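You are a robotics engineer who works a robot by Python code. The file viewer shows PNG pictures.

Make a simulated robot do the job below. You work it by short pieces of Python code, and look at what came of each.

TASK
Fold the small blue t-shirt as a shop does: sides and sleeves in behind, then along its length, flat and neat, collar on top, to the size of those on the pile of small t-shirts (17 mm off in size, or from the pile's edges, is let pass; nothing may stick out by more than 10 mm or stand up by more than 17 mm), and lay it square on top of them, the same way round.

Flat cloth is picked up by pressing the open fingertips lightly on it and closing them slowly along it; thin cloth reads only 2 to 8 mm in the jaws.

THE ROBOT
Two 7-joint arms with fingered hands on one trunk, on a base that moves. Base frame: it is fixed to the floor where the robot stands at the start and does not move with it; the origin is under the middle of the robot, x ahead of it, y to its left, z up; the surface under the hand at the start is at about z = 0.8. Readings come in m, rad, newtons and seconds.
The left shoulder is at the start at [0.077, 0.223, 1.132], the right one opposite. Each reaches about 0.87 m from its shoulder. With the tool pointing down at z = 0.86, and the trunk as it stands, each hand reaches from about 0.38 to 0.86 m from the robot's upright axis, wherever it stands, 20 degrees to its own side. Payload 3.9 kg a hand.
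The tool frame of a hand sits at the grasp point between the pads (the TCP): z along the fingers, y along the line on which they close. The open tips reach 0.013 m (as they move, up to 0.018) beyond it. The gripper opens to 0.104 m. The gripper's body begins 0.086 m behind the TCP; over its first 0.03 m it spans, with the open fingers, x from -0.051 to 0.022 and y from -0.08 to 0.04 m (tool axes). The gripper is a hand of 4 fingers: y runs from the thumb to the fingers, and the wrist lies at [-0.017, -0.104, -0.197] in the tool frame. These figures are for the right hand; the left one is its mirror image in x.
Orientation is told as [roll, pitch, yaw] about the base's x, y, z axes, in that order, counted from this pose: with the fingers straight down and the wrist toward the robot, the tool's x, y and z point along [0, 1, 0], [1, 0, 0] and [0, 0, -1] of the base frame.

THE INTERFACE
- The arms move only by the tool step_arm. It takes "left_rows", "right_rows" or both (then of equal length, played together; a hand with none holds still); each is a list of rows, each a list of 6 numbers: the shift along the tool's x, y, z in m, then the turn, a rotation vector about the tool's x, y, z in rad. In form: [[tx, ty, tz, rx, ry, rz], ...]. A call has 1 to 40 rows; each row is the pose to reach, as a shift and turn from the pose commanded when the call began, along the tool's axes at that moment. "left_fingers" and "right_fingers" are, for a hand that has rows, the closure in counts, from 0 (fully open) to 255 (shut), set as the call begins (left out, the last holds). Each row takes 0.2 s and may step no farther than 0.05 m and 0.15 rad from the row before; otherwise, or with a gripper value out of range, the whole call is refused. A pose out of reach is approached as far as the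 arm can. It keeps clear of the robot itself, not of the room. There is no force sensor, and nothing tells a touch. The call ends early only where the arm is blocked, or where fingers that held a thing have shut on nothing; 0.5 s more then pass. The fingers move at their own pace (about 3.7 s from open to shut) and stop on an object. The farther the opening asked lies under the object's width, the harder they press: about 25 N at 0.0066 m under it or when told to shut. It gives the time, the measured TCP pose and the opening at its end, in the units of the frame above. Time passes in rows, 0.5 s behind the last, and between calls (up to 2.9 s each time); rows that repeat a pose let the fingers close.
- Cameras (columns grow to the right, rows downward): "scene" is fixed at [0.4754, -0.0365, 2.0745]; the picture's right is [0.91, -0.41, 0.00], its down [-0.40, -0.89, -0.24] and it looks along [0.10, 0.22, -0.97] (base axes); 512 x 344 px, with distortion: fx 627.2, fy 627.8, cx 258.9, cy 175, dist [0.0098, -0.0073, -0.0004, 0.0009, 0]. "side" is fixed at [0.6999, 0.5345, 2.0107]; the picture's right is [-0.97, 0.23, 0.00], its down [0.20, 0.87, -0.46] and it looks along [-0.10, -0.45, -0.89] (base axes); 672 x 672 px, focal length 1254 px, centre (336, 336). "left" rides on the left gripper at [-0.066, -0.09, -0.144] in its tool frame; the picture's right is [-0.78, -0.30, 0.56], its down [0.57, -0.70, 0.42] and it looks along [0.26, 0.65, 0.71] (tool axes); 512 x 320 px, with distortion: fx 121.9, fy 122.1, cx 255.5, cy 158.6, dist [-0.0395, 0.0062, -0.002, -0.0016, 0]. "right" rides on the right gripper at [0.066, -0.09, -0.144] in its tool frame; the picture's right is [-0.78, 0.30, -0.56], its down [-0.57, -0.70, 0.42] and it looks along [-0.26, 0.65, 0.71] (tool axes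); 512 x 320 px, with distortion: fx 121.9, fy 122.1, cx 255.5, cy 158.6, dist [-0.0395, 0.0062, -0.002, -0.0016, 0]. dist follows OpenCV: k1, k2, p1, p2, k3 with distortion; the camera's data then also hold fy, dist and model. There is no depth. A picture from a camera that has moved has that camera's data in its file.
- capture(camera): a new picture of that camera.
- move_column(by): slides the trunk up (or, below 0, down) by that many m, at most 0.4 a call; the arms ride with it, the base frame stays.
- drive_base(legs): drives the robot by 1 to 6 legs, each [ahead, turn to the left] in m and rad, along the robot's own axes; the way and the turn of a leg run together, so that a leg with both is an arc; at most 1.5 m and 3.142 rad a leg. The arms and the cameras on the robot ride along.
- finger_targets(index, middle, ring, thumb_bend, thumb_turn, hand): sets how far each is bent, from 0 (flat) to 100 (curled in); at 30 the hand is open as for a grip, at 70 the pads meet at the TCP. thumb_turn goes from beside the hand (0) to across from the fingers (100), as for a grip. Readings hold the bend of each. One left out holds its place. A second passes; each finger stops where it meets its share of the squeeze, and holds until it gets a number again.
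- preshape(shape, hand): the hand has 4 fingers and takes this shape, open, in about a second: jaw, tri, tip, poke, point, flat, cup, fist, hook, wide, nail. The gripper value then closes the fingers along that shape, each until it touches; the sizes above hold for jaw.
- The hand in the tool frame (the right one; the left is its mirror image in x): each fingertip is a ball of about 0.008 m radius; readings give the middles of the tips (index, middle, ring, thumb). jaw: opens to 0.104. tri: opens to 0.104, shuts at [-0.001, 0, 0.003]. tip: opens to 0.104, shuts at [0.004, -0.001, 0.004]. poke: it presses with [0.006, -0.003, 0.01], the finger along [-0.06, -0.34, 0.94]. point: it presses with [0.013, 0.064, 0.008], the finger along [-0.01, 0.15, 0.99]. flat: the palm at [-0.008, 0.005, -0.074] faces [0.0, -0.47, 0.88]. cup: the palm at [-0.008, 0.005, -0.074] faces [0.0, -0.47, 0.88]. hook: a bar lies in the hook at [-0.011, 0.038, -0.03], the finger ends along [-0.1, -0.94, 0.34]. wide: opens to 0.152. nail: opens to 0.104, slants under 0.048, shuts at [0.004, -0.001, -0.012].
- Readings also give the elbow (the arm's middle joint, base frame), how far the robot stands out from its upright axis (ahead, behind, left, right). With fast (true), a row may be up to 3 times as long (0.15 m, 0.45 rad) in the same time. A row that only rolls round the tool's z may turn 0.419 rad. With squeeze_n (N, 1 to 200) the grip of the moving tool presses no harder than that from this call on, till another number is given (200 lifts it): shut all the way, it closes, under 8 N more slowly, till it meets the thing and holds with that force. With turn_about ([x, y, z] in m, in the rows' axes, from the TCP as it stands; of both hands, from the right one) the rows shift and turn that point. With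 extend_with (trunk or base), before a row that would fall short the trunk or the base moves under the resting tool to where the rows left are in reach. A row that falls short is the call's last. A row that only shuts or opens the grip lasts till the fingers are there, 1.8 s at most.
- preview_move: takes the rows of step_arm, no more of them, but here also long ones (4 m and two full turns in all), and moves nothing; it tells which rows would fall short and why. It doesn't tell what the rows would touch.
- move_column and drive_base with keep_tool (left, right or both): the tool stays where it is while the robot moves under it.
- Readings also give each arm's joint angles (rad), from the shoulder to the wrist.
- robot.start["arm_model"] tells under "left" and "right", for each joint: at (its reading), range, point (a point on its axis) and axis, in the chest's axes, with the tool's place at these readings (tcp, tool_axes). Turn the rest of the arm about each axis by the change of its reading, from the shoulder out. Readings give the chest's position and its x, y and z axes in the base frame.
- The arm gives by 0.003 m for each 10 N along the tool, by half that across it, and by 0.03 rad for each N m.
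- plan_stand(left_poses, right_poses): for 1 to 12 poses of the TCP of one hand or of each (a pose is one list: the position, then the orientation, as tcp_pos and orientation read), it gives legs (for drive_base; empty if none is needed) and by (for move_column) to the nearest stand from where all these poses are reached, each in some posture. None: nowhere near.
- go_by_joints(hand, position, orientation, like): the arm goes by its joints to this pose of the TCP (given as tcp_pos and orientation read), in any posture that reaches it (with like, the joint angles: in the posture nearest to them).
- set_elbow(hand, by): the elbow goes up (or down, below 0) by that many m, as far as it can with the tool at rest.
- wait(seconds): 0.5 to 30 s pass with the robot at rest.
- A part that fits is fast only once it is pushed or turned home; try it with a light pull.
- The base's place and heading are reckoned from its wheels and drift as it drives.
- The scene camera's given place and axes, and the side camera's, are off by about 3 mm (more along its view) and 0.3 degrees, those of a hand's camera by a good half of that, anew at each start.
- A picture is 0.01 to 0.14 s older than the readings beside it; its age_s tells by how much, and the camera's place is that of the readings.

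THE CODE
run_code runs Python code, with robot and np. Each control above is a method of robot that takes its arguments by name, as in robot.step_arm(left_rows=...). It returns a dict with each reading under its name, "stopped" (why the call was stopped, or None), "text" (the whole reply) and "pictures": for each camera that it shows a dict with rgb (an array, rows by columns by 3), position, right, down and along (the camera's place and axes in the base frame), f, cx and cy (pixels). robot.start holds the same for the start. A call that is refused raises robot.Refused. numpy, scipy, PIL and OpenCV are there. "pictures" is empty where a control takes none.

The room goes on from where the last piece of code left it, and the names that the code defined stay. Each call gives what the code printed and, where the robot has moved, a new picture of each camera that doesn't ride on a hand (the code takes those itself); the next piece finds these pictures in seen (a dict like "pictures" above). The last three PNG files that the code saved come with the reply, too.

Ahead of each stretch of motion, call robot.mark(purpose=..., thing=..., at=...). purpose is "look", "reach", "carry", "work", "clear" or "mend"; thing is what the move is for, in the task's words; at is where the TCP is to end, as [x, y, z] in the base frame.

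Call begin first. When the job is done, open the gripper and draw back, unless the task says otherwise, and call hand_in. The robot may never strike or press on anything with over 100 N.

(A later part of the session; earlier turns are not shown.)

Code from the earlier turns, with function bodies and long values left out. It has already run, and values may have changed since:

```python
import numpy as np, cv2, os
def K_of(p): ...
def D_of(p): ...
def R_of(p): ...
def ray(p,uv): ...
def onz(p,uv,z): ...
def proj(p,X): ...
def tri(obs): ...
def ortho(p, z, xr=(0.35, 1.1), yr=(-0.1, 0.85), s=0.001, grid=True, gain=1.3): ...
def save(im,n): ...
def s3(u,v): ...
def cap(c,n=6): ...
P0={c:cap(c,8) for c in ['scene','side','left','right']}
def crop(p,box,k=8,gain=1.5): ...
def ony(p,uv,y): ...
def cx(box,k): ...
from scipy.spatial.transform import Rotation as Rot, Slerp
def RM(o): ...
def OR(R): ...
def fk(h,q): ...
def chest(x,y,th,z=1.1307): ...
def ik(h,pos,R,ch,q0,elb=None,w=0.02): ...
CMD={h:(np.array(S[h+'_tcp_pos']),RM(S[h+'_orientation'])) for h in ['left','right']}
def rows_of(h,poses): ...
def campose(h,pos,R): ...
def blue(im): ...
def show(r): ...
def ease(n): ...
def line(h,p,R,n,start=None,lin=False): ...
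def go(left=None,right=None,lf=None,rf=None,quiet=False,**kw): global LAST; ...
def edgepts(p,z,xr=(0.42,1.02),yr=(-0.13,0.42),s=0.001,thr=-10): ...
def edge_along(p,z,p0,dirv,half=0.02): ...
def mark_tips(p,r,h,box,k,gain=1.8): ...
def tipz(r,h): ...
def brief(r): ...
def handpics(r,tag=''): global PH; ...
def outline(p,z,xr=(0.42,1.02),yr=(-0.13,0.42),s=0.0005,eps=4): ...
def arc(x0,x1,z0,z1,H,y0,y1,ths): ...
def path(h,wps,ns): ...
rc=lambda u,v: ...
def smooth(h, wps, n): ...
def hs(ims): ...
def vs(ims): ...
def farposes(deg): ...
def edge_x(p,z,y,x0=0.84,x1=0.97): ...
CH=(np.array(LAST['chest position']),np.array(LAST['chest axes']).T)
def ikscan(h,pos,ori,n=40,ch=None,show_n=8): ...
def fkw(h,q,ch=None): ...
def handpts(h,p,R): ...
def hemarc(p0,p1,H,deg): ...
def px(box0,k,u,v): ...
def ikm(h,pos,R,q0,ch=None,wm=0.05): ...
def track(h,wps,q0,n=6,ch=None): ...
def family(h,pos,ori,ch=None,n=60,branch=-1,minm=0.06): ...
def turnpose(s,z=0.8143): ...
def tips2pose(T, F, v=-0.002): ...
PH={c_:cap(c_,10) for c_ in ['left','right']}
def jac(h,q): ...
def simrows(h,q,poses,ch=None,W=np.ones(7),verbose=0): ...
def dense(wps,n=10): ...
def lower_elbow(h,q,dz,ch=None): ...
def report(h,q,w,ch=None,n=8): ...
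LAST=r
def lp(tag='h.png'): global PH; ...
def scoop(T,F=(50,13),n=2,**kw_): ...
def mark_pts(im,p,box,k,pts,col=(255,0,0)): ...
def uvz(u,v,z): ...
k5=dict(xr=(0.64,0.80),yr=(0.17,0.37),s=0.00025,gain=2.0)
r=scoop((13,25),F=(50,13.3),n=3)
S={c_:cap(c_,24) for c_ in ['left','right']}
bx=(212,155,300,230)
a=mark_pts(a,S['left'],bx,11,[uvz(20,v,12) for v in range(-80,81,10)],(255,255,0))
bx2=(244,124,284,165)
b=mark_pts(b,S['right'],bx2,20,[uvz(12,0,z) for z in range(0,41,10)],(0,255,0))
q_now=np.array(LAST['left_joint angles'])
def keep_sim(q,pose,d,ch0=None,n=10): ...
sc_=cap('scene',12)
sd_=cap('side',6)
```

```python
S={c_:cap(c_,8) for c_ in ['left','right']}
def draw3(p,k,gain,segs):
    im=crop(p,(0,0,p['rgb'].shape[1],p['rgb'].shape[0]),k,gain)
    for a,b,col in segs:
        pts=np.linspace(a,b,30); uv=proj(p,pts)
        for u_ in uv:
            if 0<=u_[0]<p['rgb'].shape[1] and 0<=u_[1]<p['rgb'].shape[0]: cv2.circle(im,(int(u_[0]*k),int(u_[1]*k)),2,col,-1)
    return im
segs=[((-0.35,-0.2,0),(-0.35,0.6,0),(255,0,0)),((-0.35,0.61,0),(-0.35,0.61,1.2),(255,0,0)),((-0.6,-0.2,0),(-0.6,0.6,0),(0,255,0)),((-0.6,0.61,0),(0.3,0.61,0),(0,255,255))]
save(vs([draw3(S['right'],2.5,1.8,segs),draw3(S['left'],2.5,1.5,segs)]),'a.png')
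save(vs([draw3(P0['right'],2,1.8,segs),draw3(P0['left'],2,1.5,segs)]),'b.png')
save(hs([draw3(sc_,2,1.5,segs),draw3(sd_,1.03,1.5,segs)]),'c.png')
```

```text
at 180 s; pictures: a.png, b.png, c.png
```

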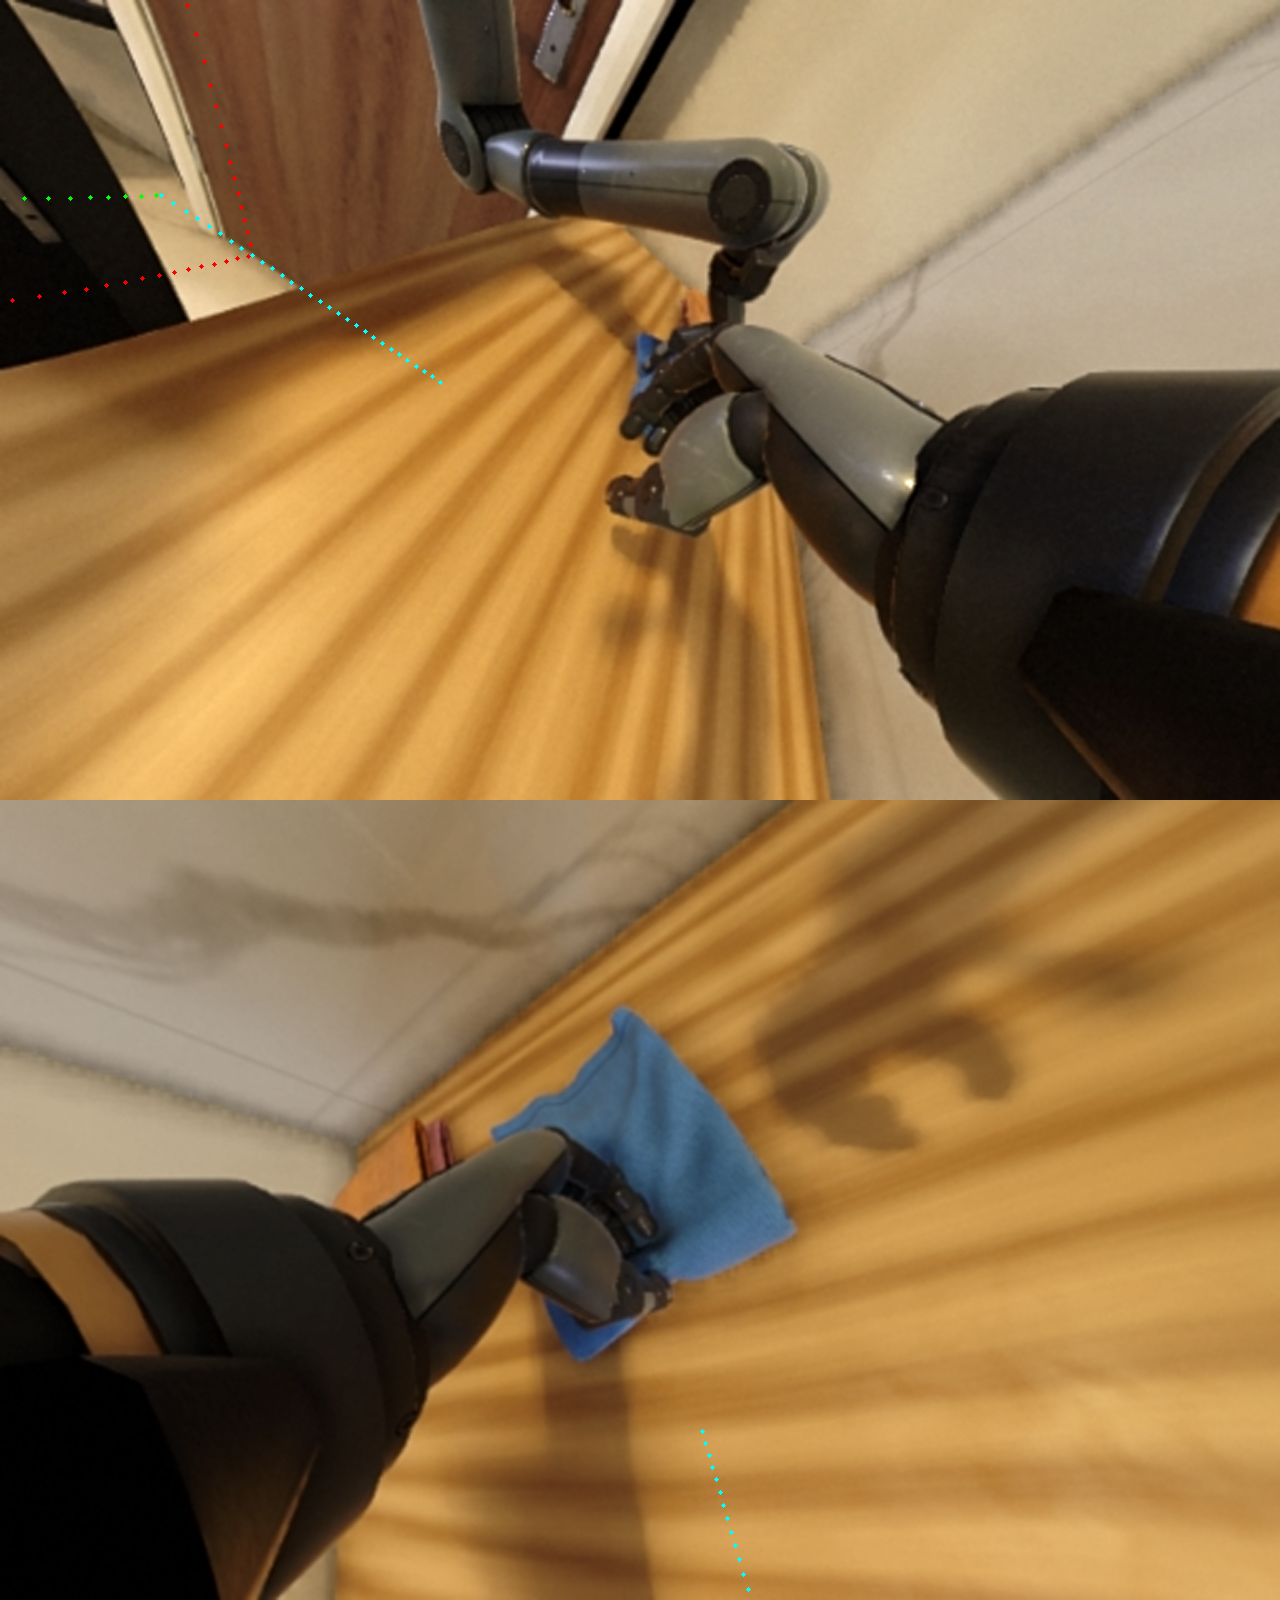

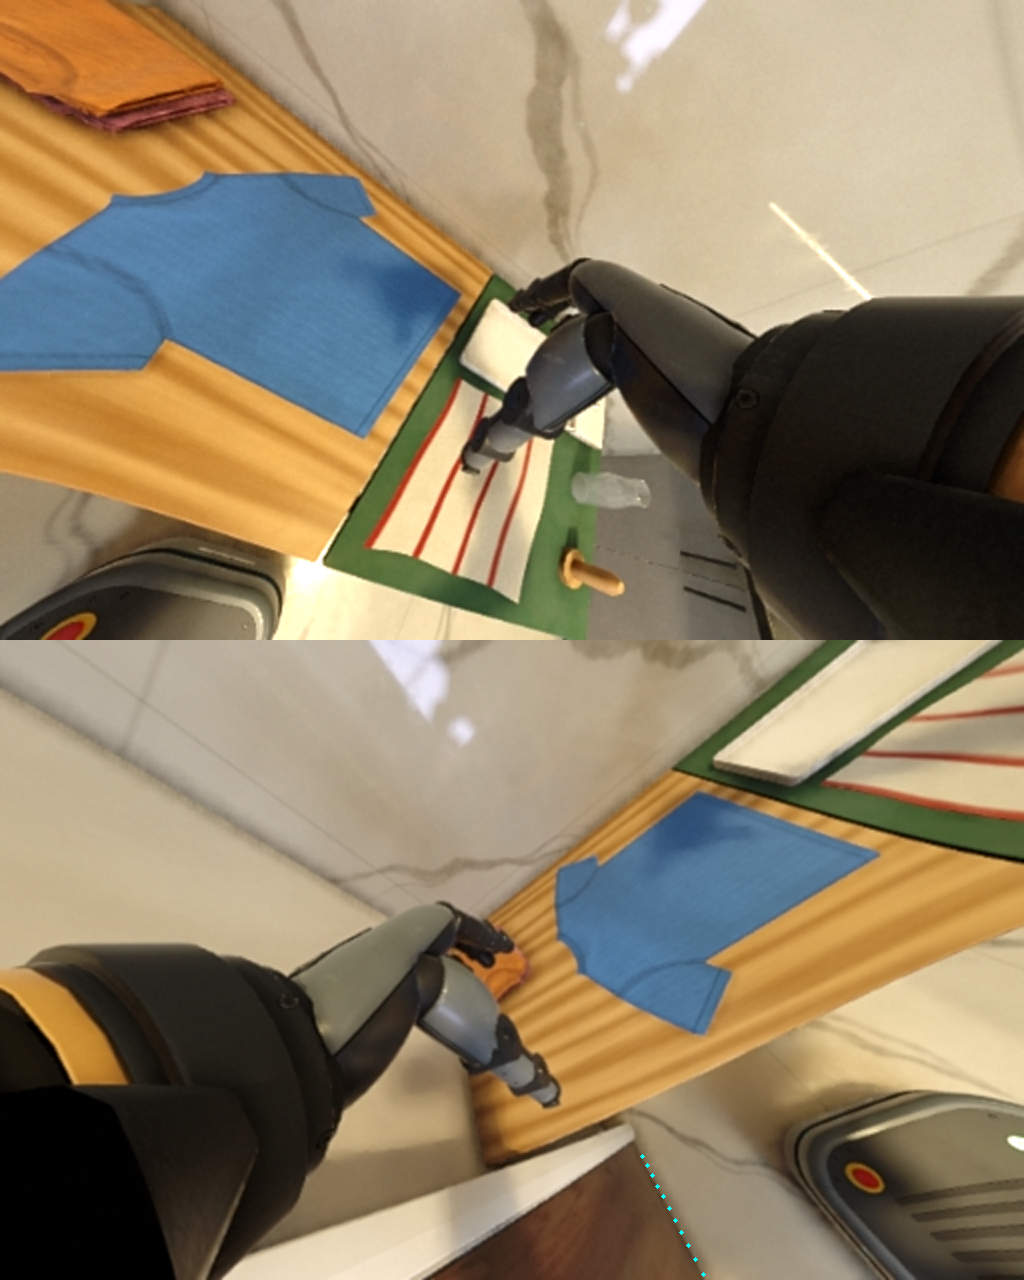

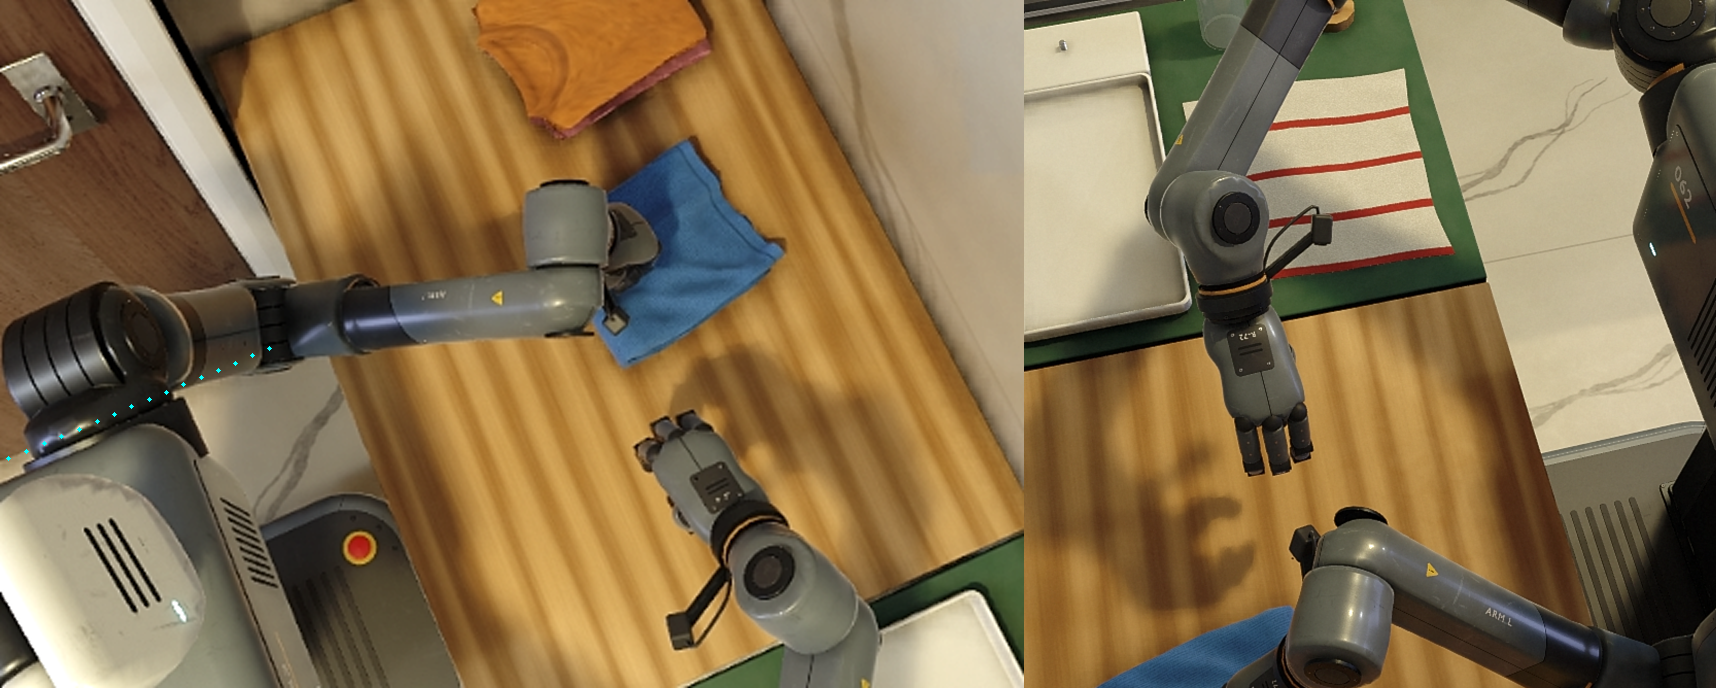

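```python
robot.mark(purpose='work',thing='small blue t-shirt (slide its fold over the table edge)',at=[0.468,0.273,0.82])
p,R=CMD['left']
r=go([(p+[0,0,-0.001],R)],quiet=True); brief(r)
b0=np.array(r['robot x, y, heading'])
r=robot.drive_base(legs=[[-0.24,0.0]]); LAST=r
print(r['text'])
def after_base(r,b0):
    global CH
    b1=np.array(r['robot x, y, heading']); dth=b1[2]-b0[2]; Rz=Rot.from_euler('z',dth).as_matrix()
    for h in CMD:
        p,R=CMD[h]; CMD[h]=(Rz@(p-[b0[0],b0[1],0])+[b1[0],b1[1],0],Rz@R)
    CH=(np.array(r['chest position']),np.array(r['chest axes']).T)
after_base(r,b0); brief(r)
handpics(r)
S={c_:cap(c_,8) for c_ in ['scene','side']}
k6=dict(xr=(0.36,0.70),yr=(0.13,0.46),s=0.0004,gain=1.7)
save(hs([ortho(S['scene'],0.808,**k6),ortho(S['side'],0.808,**k6)]),'b.png')
```

```text
l cmd [0.7082 0.2742 0.82  ] err [-0.3  0.2  2. ] ori [-0.002, 0.3, 0.218] op 0.0216 tips y,z [[18.4, 19.6, 19.0, -20.9], [3.5, 4.3, -0.1, 2.2]]
r cmd [0.67 0.05 0.91] err [0.4 0.4 0.4] ori [-0.001, -0.152, 1.601] op 0.0227 tips y,z [[18.7, 19.1, 19.6, -20.5], [4.4, 3.9, -0.4, 2.8]]
time: 187.6
left_tcp_pos: [0.4702, 0.2735, 0.8213]
left_orientation: [0.0, 0.3, 0.218]
left_opening: 0.0223
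left_shape: jaw
left_bend: [62.0, 61.0, 62.0, 62.0, 100.0]
left_fingertips: [[-0.0073, 0.0183, 0.0035], [0.0113, 0.0192, 0.0036], [0.0305, 0.019, -0.0001], [0.0004, -0.021, 0.0027]]
left_joint angles: [0.279, 0.262, -0.278, 1.972, 0.154, -1.859, 0.625]
left_elbow: [0.132, 0.3622, 0.8701]
right_tcp_pos: [0.4325, 0.0499, 0.91]
right_orientation: [-0.002, -0.152, 1.598]
right_opening: 0.0227
right_shape: jaw
right_bend: [61.0, 61.0, 61.0, 61.0, 100.0]
right_fingertips: [[0.0079, 0.0187, 0.0044], [-0.0103, 0.0191, 0.0039], [-0.0311, 0.0196, -0.0004], [-0.0008, -0.0205, 0.0028]]
right_joint angles: [1.253, 1.157, -1.424, 1.758, -0.852, 0.787, 1.997]
right_elbow: [0.2429, -0.349, 1.1458]
trunk travel left (down, up): [-0.586, 0.354]
robot x, y, heading: [-0.0487, 0.0759, 0.004]
stands out: [0.58, 0.24, 0.35, 0.5]
chest position: [-0.0493, 0.0776, 1.133]
chest axes: [[1.0, 0.0032, -0.0003], [-0.0032, 1.0, 0.0002], [0.0003, -0.0002, 1.0]]
l cmd [0.4742 0.2734 0.82  ] err [-4.   0.1  1.3] ori [0.0, 0.3, 0.218] op 0.0223 tips y,z [[18.3, 19.2, 19.0, -21.0], [3.5, 3.6, -0.1, 2.7]]
r cmd [0.436  0.0492 0.91  ] err [-3.5  0.7  0. ] ori [-0.002, -0.152, 1.598] op 0.0227 tips y,z [[18.7, 19.1, 19.6, -20.5], [4.4, 3.9, -0.4, 2.8]]
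at 188 s; pictures: scene, side, h.png, b.png
```

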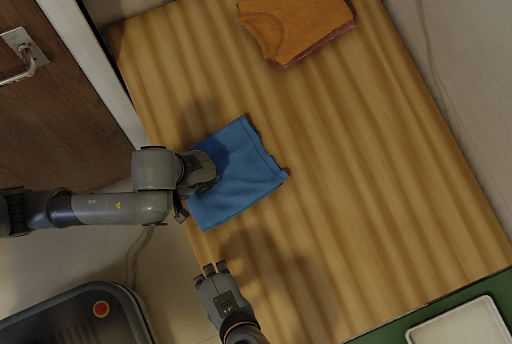

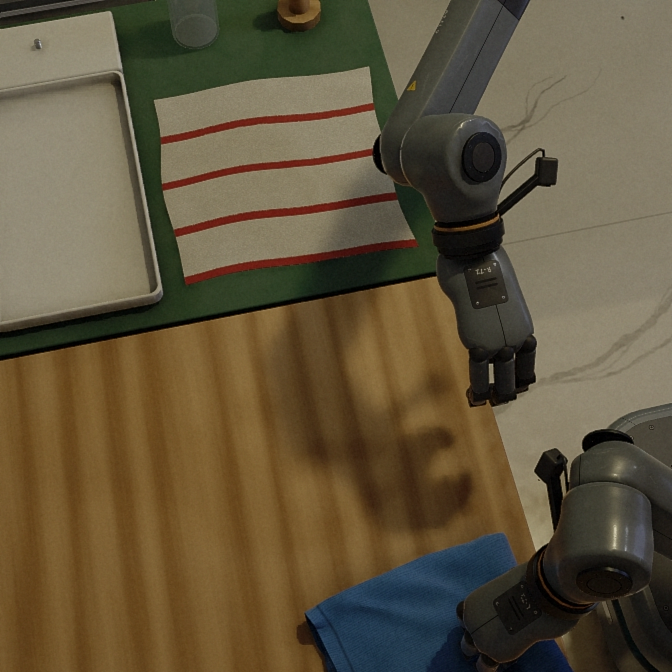

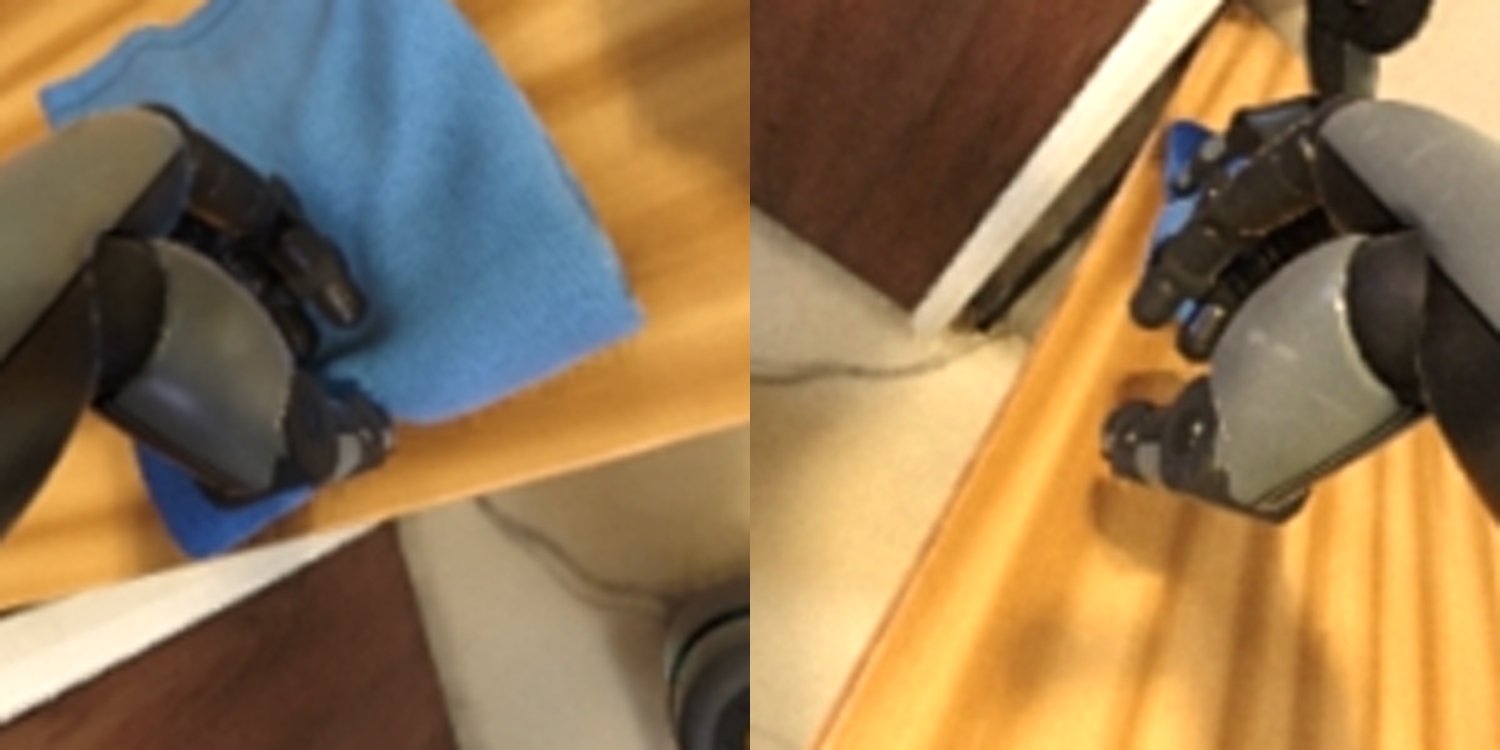

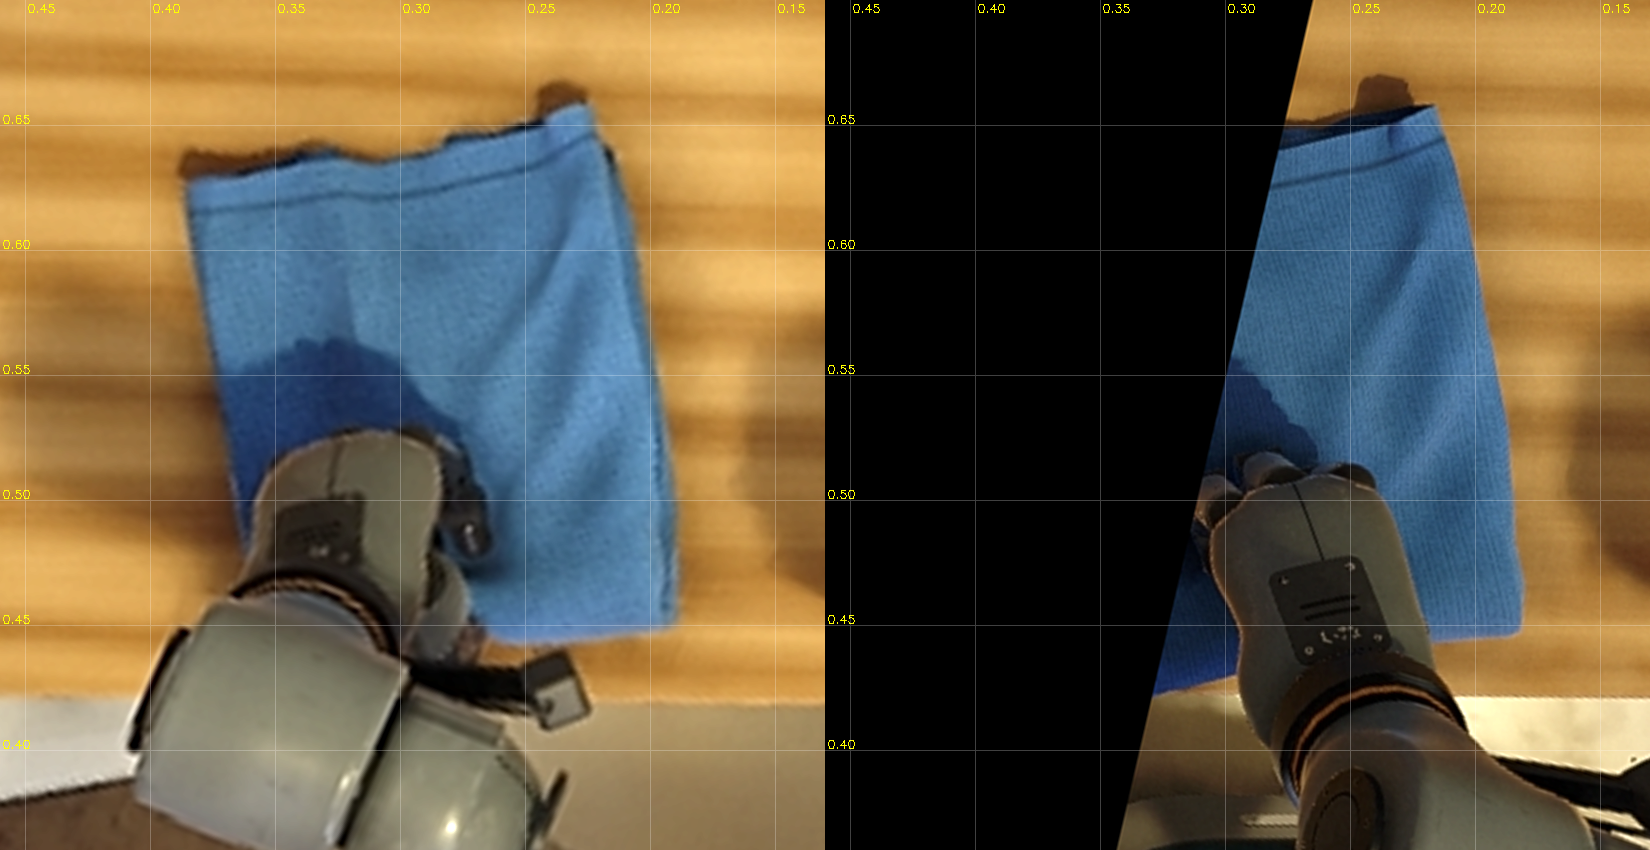

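```python
CMD['left']=(np.array([0.4702,0.2738,0.82]),CMD['left'][1]); CMD['right']=(np.array([0.432,0.0495,0.91]),CMD['right'][1])
k7=dict(xr=(0.37,0.55),yr=(0.14,0.42),s=0.0003,gain=1.8)
save(vs([ortho(PH['left'],0.801,**k7),ortho(PH['right'],0.801,**k7)]),'a.png')
q_now=np.array(LAST['left_joint angles'])
w=[((0.4702,0.2738,0.82),(0,0.3,0.22)),((0.417,0.305,0.82),(0,0.28,0.05)),((0.417,0.305,0.86),(0,0.15,0.05)),((0.39,0.30,0.865),(0,-0.4,0.02)),((0.345,0.30,0.835),(0,-0.9,0.0)),((0.35,0.30,0.807),(0,-1.15,0.0)),((0.40,0.30,0.807),(0,-1.15,0.0)),((0.44,0.30,0.88),(0,-0.9,0.0)),((0.52,0.31,1.0),(0,-0.7,0.05)),((0.58,0.32,1.07),(0,-0.6,0.1))]
report('left',q_now,w)
print(robot.preview_move(left_rows=rows_of('left',[(np.array(p),RM(o)) for p,o in w[1:]]))['text'])
```

```text
((0.417, 0.305, 0.82), (0, 0.28, 0.05)) [ 0.09  0.34 -0.23  2.19  0.23 -1.83  0.45] elb [0.077 0.389 0.862] maxy 0.389
   ((0.417, 0.305, 0.86), (0, 0.15, 0.05)) [ 0.08  0.35 -0.22  2.31  0.19 -1.82  0.45] elb [0.072 0.392 0.862] maxy 0.392
   ((0.39, 0.3, 0.865), (0, -0.4, 0.02)) [-0.47  0.36 -0.36  2.53 -0.27 -1.    0.49] elb [-0.097  0.386  0.879] maxy 0.398
   ((0.345, 0.3, 0.835), (0, -0.9, 0.0)) [-0.98 -0.08 -0.31  2.28 -0.66  0.2   0.47] elb [-0.202  0.237  0.944] maxy 0.378
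   ((0.35, 0.3, 0.807), (0, -1.15, 0.0)) [-0.89 -0.23 -0.2   2.01 -0.53  0.63  0.31] elb [-0.17   0.206  0.926] maxy 0.230
   ((0.4, 0.3, 0.807), (0, -1.15, 0.0)) [-0.72 -0.24 -0.16  1.94 -0.54  0.54  0.31] elb [-0.134  0.213  0.898] maxy 0.213
   ((0.44, 0.3, 0.88), (0, -0.9, 0.0)) [-0.58  0.05 -0.28  2.25 -0.62 -0.17  0.56] elb [-0.12   0.298  0.876] maxy 0.298
   ((0.52, 0.31, 1.0), (0, -0.7, 0.05)) [ 0.03  0.36 -0.23  2.35 -0.21 -1.05  0.53] elb [0.059 0.398 0.862] maxy 0.398
   ((0.58, 0.32, 1.07), (0, -0.6, 0.1)) [ 0.44  0.41 -0.15  2.16 -0.02 -1.36  0.5 ] elb [0.177 0.399 0.905] maxy 0.401
left hand would fall short: row 3, 4, 5, 6, 7 (row 3: joint 4 at its end (1 is at the shoulder); short by 0.006 m and 0.105 rad; another posture of the arm reaches the last pose; with extend_with the robot looks for a place from which the rows are in reach)
left fingertips at the last pose, as now bent (base frame): [[0.596, 0.313, 1.08], [0.595, 0.332, 1.08], [0.591, 0.352, 1.083], [0.563, 0.318, 1.058]]
at 188 s; pictures: scene, side, a.png
```

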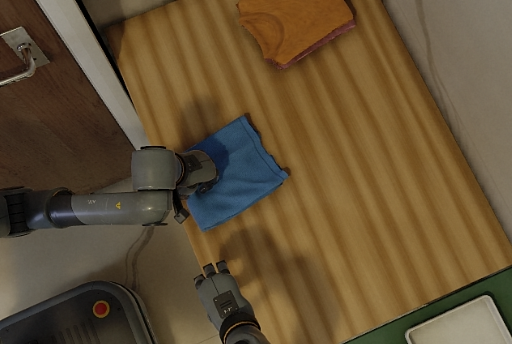

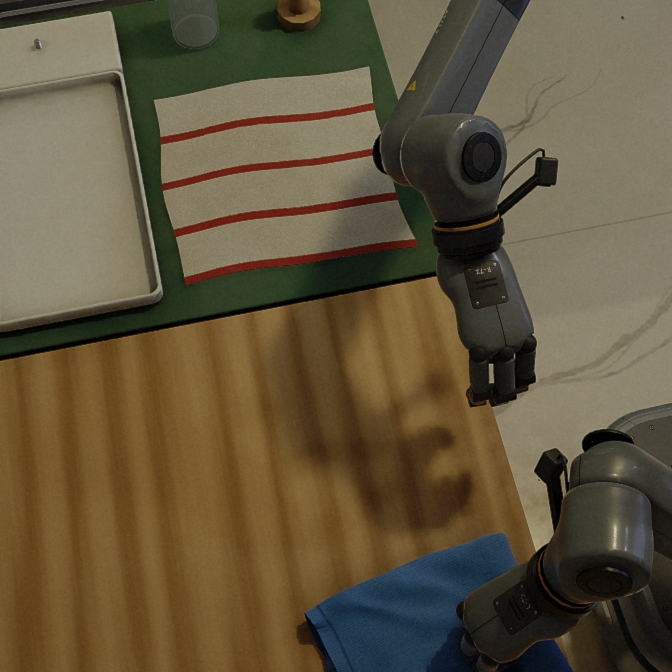

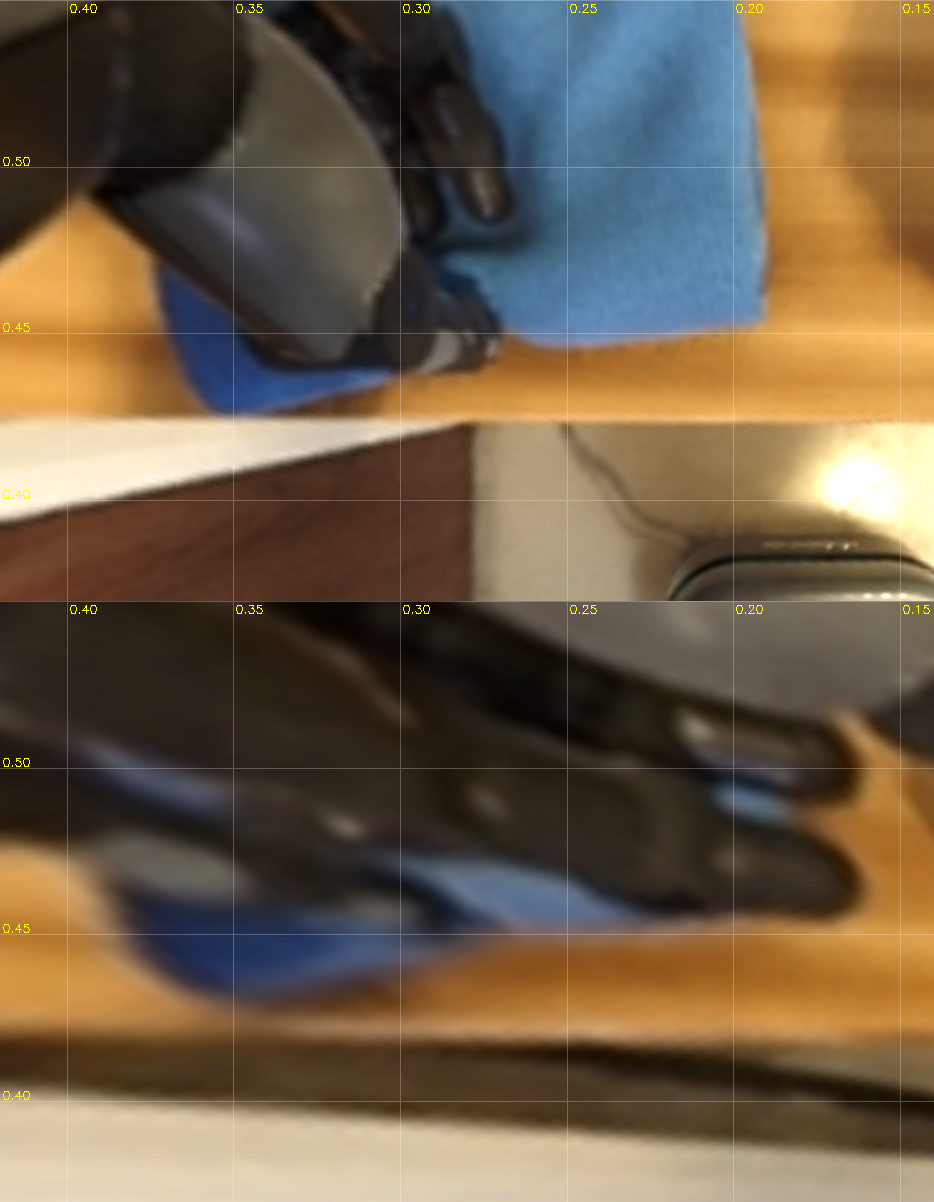

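```python
for yy in (0.31,0.35):
    w=[((0.4702,0.2738,0.82),(0,0.3,0.22)),((0.417,yy,0.82),(0,0.28,0.05)),((0.425,yy,0.86),(0,0.2,0.05)),((0.47,yy,0.87),(0,-0.4,0.02)),((0.45,yy,0.865),(0,-0.9,0.0)),((0.36,yy,0.84),(0,-1.15,0.0)),((0.35,yy,0.807),(0,-1.15,0.0)),((0.40,yy,0.807),(0,-1.15,0.0)),((0.46,yy,0.88),(0,-0.95,0.0)),((0.56,yy,1.0),(0,-0.7,0.05)),((0.60,yy,1.07),(0,-0.6,0.1))]
    report('left',q_now,w)
    print(robot.preview_move(left_rows=rows_of('left',[(np.array(p),RM(o)) for p,o in w[1:]]))['text'][:400])
```

```text
((0.417, 0.31, 0.82), (0, 0.28, 0.05)) [ 0.09  0.34 -0.21  2.19  0.24 -1.83  0.44] elb [0.076 0.391 0.862] maxy 0.391
   ((0.425, 0.31, 0.86), (0, 0.2, 0.05)) [ 0.13  0.35 -0.19  2.26  0.24 -1.87  0.44] elb [0.089 0.392 0.865] maxy 0.392
   ((0.47, 0.31, 0.87), (0, -0.4, 0.02)) [-0.18  0.34 -0.27  2.33 -0.12 -1.08  0.45] elb [-0.007  0.391  0.858] maxy 0.398
   ((0.45, 0.31, 0.865), (0, -0.9, 0.0)) [-0.55  0.04 -0.24  2.2  -0.54 -0.14  0.49] elb [-0.111  0.297  0.871] maxy 0.387
   ((0.36, 0.31, 0.84), (0, -1.15, 0.0)) [-0.89 -0.17 -0.22  2.12 -0.51  0.52  0.33] elb [-0.175  0.22   0.925] maxy 0.283
   ((0.35, 0.31, 0.807), (0, -1.15, 0.0)) [-0.88 -0.19 -0.19  2.02 -0.48  0.61  0.29] elb [-0.172  0.218  0.923] maxy 0.220
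   ((0.4, 0.31, 0.807), (0, -1.15, 0.0)) [-0.71 -0.2  -0.15  1.95 -0.48  0.52  0.29] elb [-0.136  0.226  0.895] maxy 0.226
   ((0.46, 0.31, 0.88), (0, -0.95, 0.0)) [-0.52  0.02 -0.23  2.19 -0.55 -0.11  0.49] elb [-0.101  0.293  0.867] maxy 0.293
   ((0.56, 0.31, 1.0), (0, -0.7, 0.05)) [ 0.14  0.33 -0.2   2.22 -0.18 -1.03  0.5 ] elb [0.093 0.386 0.864] maxy 0.386
   ((0.6, 0.31, 1.07), (0, -0.6, 0.1)) [ 0.49  0.35 -0.15  2.08 -0.06 -1.34  0.48] elb [0.191 0.383 0.908] maxy 0.387
every row is in reach
left fingertips at the last pose, as now bent (base frame): [[0.616, 0.303, 1.081], [0.615, 0.322, 1.08], [0.611, 0.342, 1.083], [0.583, 0.308, 1.058]]
   ((0.417, 0.35, 0.82), (0, 0.28, 0.05)) [ 0.06  0.38 -0.11  2.18  0.31 -1.81  0.36] elb [0.069 0.404 0.866] maxy 0.404
   ((0.425, 0.35, 0.86), (0, 0.2, 0.05)) [ 0.1   0.38 -0.08  2.25  0.31 -1.85  0.37] elb [0.081 0.406 0.869] maxy 0.406
   ((0.47, 0.35, 0.87), (0, -0.4, 0.02)) [-0.2   0.32 -0.13  2.33  0.01 -1.06  0.32] elb [-0.015  0.387  0.858] maxy 0.406
   ((0.45, 0.35, 0.865), (0, -0.9, 0.0)) [-0.54  0.11 -0.15  2.24 -0.18 -0.17  0.24] elb [-0.111  0.319  0.872] maxy 0.381
   ((0.36, 0.35, 0.84), (0, -1.15, 0.0)) [-0.85  0.05 -0.18  2.17 -0.16  0.45  0.15] elb [-0.185  0.284  0.92 ] maxy 0.313
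   ((0.35, 0.35, 0.807), (0, -1.15, 0.0)) [-0.84  0.04 -0.18  2.06 -0.14  0.55  0.13] elb [-0.184  0.284  0.919] maxy 0.284
   ((0.4, 0.35, 0.807), (0, -1.15, 0.0)) [-0.68  0.02 -0.15  2.   -0.13  0.45  0.12] elb [-0.146  0.289  0.89 ] maxy 0.289
   ((0.46, 0.35, 0.88), (0, -0.95, 0.0)) [-0.51  0.1  -0.14  2.24 -0.18 -0.15  0.23] elb [-0.101  0.317  0.867] maxy 0.317
   ((0.56, 0.35, 1.0), (0, -0.7, 0.05)) [ 0.13  0.26 -0.06  2.22 -0.06 -1.01  0.32] elb [0.088 0.373 0.859] maxy 0.373
   ((0.6, 0.35, 1.07), (0, -0.6, 0.1)) [ 0.47  0.32 -0.03  2.08  0.   -1.32  0.35] elb [0.186 0.379 0.903] maxy 0.379
every row is in reach
left fingertips at the last pose, as now bent (base frame): [[0.616, 0.343, 1.081], [0.615, 0.362, 1.08], [0.611, 0.382, 1.083], [0.583, 0.348, 1.058]]
at 188 s; pictures: scene, side
```

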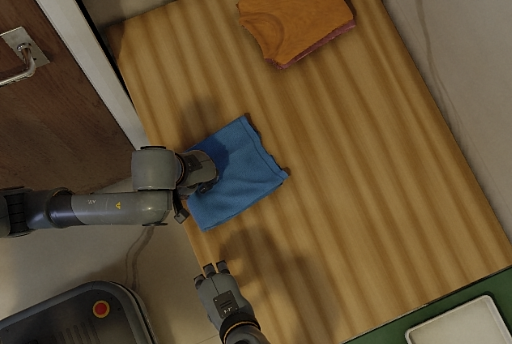

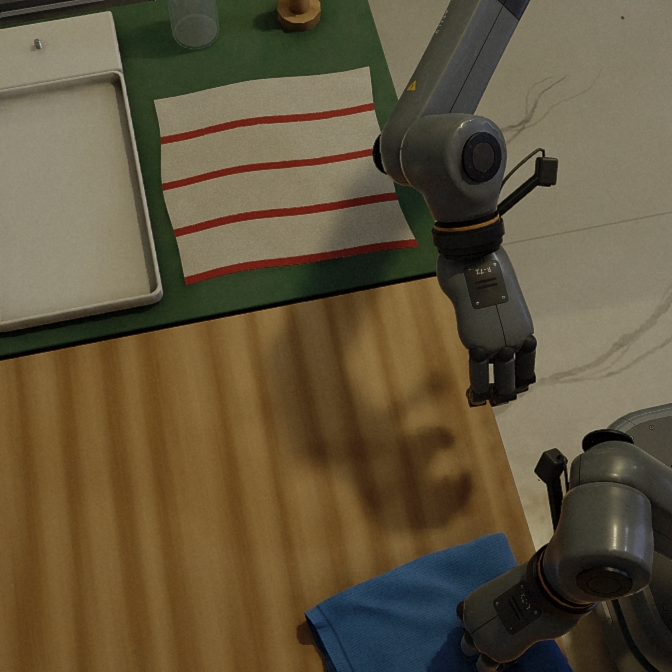

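```python
p0,Ra=CMD['left']; tipl=np.array([0.002,0.019,0.0036]); f0=p0+Ra@tipl; print(f0)
f1=np.array([0.4355,0.322,f0[2]])
L=[]
for s in (0.08,0.28,0.52,0.76,0.94,1.0):
    R=RM((0,0.305,0.22-0.16*s)); L.append((f0+(f1-f0)*s-R@tipl,R))
pe,Re=L[-1]
L+=[(pe+[0,0,0.008],Re),(pe+[0.004,0,0.035],RM((0,0.24,0.05)))]
robot.mark(purpose='work',thing='small blue t-shirt (slide its fold over the table edge)',at=list(map(float,pe)))
r=go(L); brief(r); print(r['left_joint angles'])
handpics(r)
S={c_:cap(c_,8) for c_ in ['scene','side']}
k6=dict(xr=(0.34,0.66),yr=(0.18,0.46),s=0.0004,gain=1.7)
save(hs([ortho(S['scene'],0.808,**k6),ortho(PH['left'],0.808,**k6)]),'b.png')
```

```text
[0.4864 0.2795 0.8108]
left tcp [0.4221 0.3187 0.8562] err mm [-0.5 -0.3  1.2] ori [0.004, 0.232, 0.047] open 0.0227 bend [61.0, 61.0, 62.0, 62.0, 100.0] elbow [0.0901, 0.393, 0.866]
right tcp [0.4322 0.0501 0.9103] err mm [0.2 0.6 0.3] ori [-0.002, -0.152, 1.598] open 0.0227 bend [61.0, 61.0, 61.0, 61.0, 100.0] elbow [0.244, -0.349, 1.1461]
stopped None t 189.8 chest [-0.0496, 0.0777, 1.133] out [0.58, 0.24, 0.38, 0.5]
l cmd [0.4226 0.319  0.855 ] err [-0.5 -0.3  1.2] ori [0.004, 0.232, 0.047] op 0.0227 tips y,z [[20.2, 20.3, 19.0, -20.0], [4.0, 3.5, -0.1, 2.5]]
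r cmd [0.432  0.0495 0.91  ] err [0.2 0.6 0.3] ori [-0.002, -0.152, 1.598] op 0.0227 tips y,z [[18.7, 19.1, 19.6, -20.5], [4.4, 3.9, -0.4, 2.8]]
[0.134, 0.349, -0.166, 2.243, 0.26, -1.888, 0.422]
at 190 s; pictures: scene, side, h.png, b.png
```

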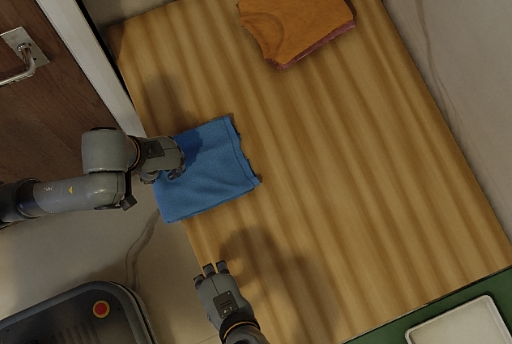

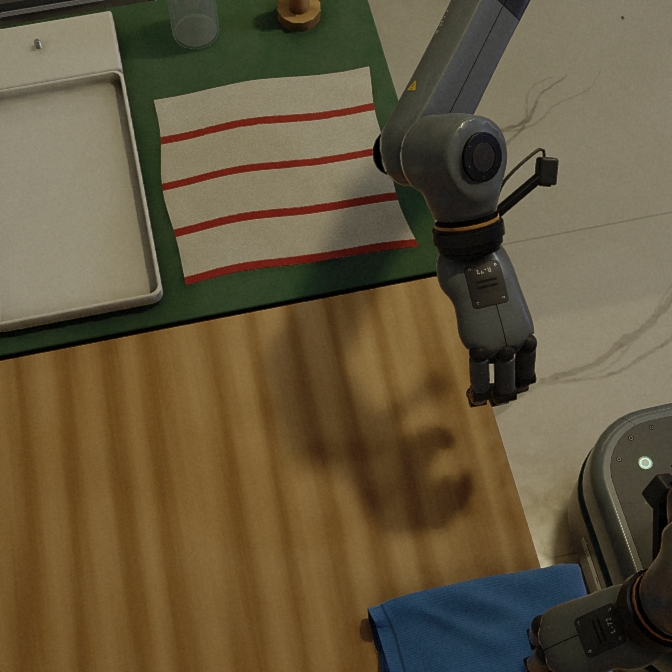

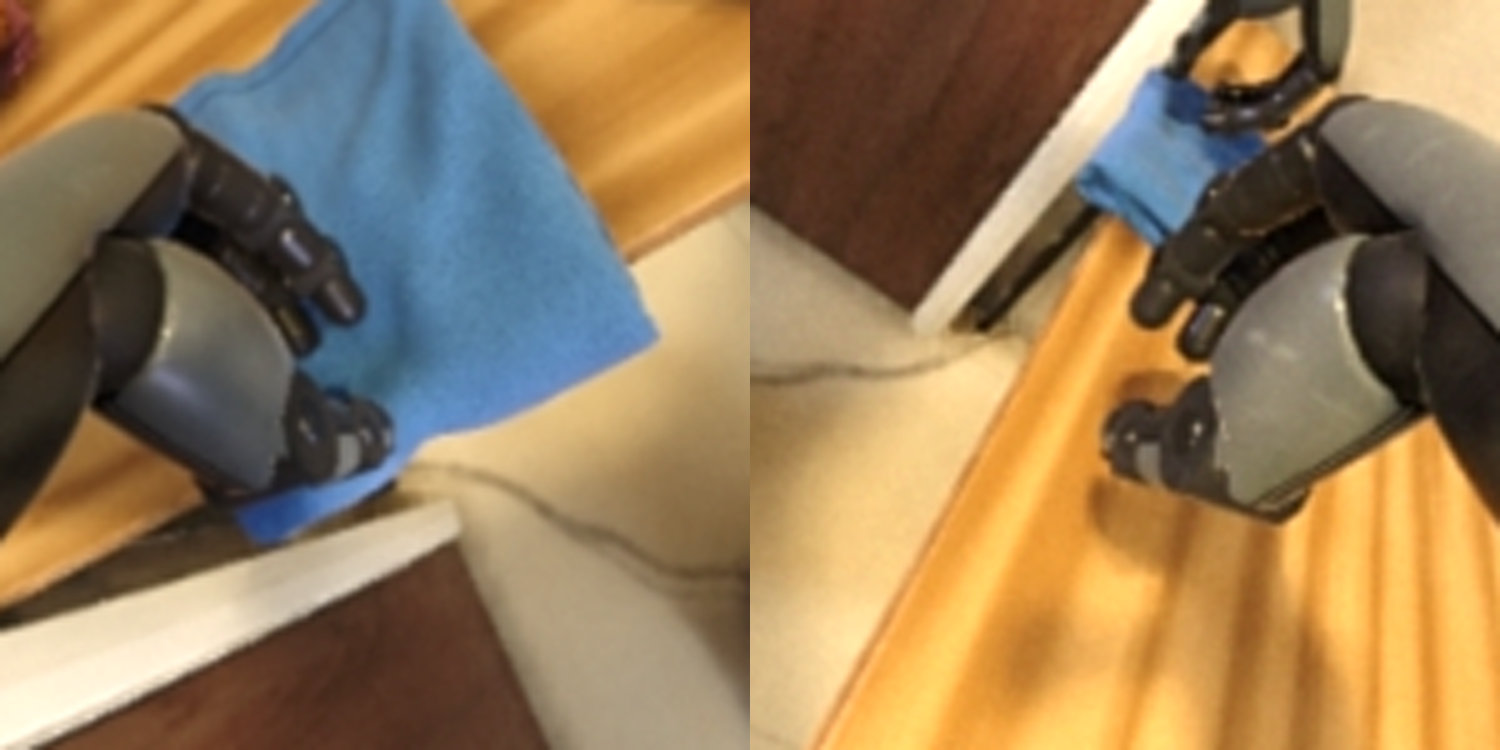

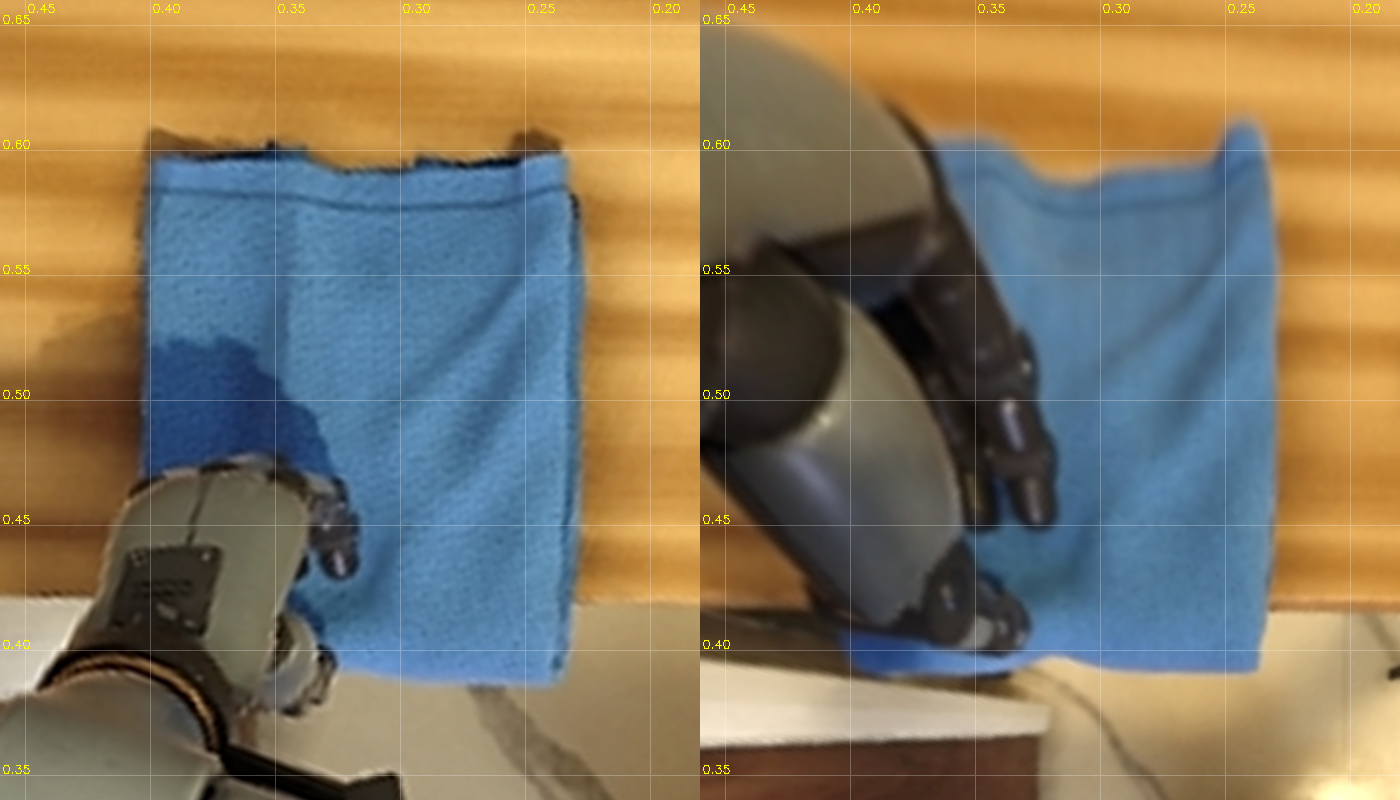

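```python
yy=0.317
robot.mark(purpose='reach',thing='small blue t-shirt (fold edge)',at=[0.403,yy,0.808])
L=smooth('left',[((0.465,yy,0.882),RM((0,-0.36,0.02)),4.5),((0.455,yy,0.888),RM((0,-0.88,0.0)),8.5),((0.385,yy,0.880),RM((0,-1.12,0.0)),11.5),((0.348,yy,0.85),RM((0,-1.15,0.0)),14),((0.352,yy,0.808),RM((0,-1.15,0.0)),17)],17)
o=simrows('left',LAST['left_joint angles'],L); print('q4',[round(q[3],2) for q,_ in o]); print('elb y',[round(e[1],2) for _,e in o])
# clearance of thumb tip / thumb root over the overhang (x>0.385, z<0.828)
for p_,R_ in L:
    pts=p_+np.array([[0,-0.032,0.003],[0,-0.069,-0.04],[0,-0.069,-0.07]])@R_.T
    print(np.round(pts[:,[0,2]].ravel(),3))
print(robot.preview_move(left_rows=rows_of('left',L))['text'][:300])
```

```text
q4 [np.float64(2.27), np.float64(2.3), np.float64(2.33), np.float64(2.36), np.float64(2.37), np.float64(2.37), np.float64(2.34), np.float64(2.3), np.float64(2.26), np.float64(2.26), np.float64(2.26), np.float64(2.24), np.float64(2.22), np.float64(2.18), np.float64(2.13), np.float64(2.09), np.float64(2.03)]
elb y [np.float64(0.4), np.float64(0.4), np.float64(0.4), np.float64(0.39), np.float64(0.39), np.float64(0.38), np.float64(0.36), np.float64(0.33), np.float64(0.31), np.float64(0.28), np.float64(0.26), np.float64(0.24), np.float64(0.24), np.float64(0.23), np.float64(0.23), np.float64(0.23), np.float64(0.23)]
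[0.405 0.863 0.373 0.91  0.376 0.94 ]
[0.418 0.866 0.38  0.908 0.379 0.938]
[0.428 0.868 0.385 0.905 0.38  0.934]
[0.435 0.868 0.387 0.899 0.378 0.928]
[0.437 0.867 0.385 0.891 0.373 0.918]
[0.438 0.866 0.384 0.883 0.368 0.908]
[0.438 0.864 0.382 0.874 0.363 0.897]
[0.437 0.863 0.381 0.865 0.359 0.886]
[0.432 0.86  0.376 0.857 0.352 0.875]
[0.41  0.857 0.354 0.849 0.329 0.865]
[0.384 0.853 0.328 0.84  0.302 0.854]
[0.364 0.846 0.31  0.831 0.283 0.844]
[0.346 0.834 0.291 0.818 0.264 0.831]
[0.338 0.82  0.283 0.803 0.256 0.816]
[0.338 0.806 0.283 0.79  0.256 0.802]
[0.339 0.792 0.284 0.776 0.257 0.788]
[0.342 0.778 0.287 0.761 0.26  0.774]
every row is in reach
left fingertips at the last pose, as now bent (base frame): [[0.364, 0.308, 0.825], [0.364, 0.328, 0.825], [0.36, 0.348, 0.826], [0.347, 0.317, 0.789]]
at 190 s; pictures: scene, side
```

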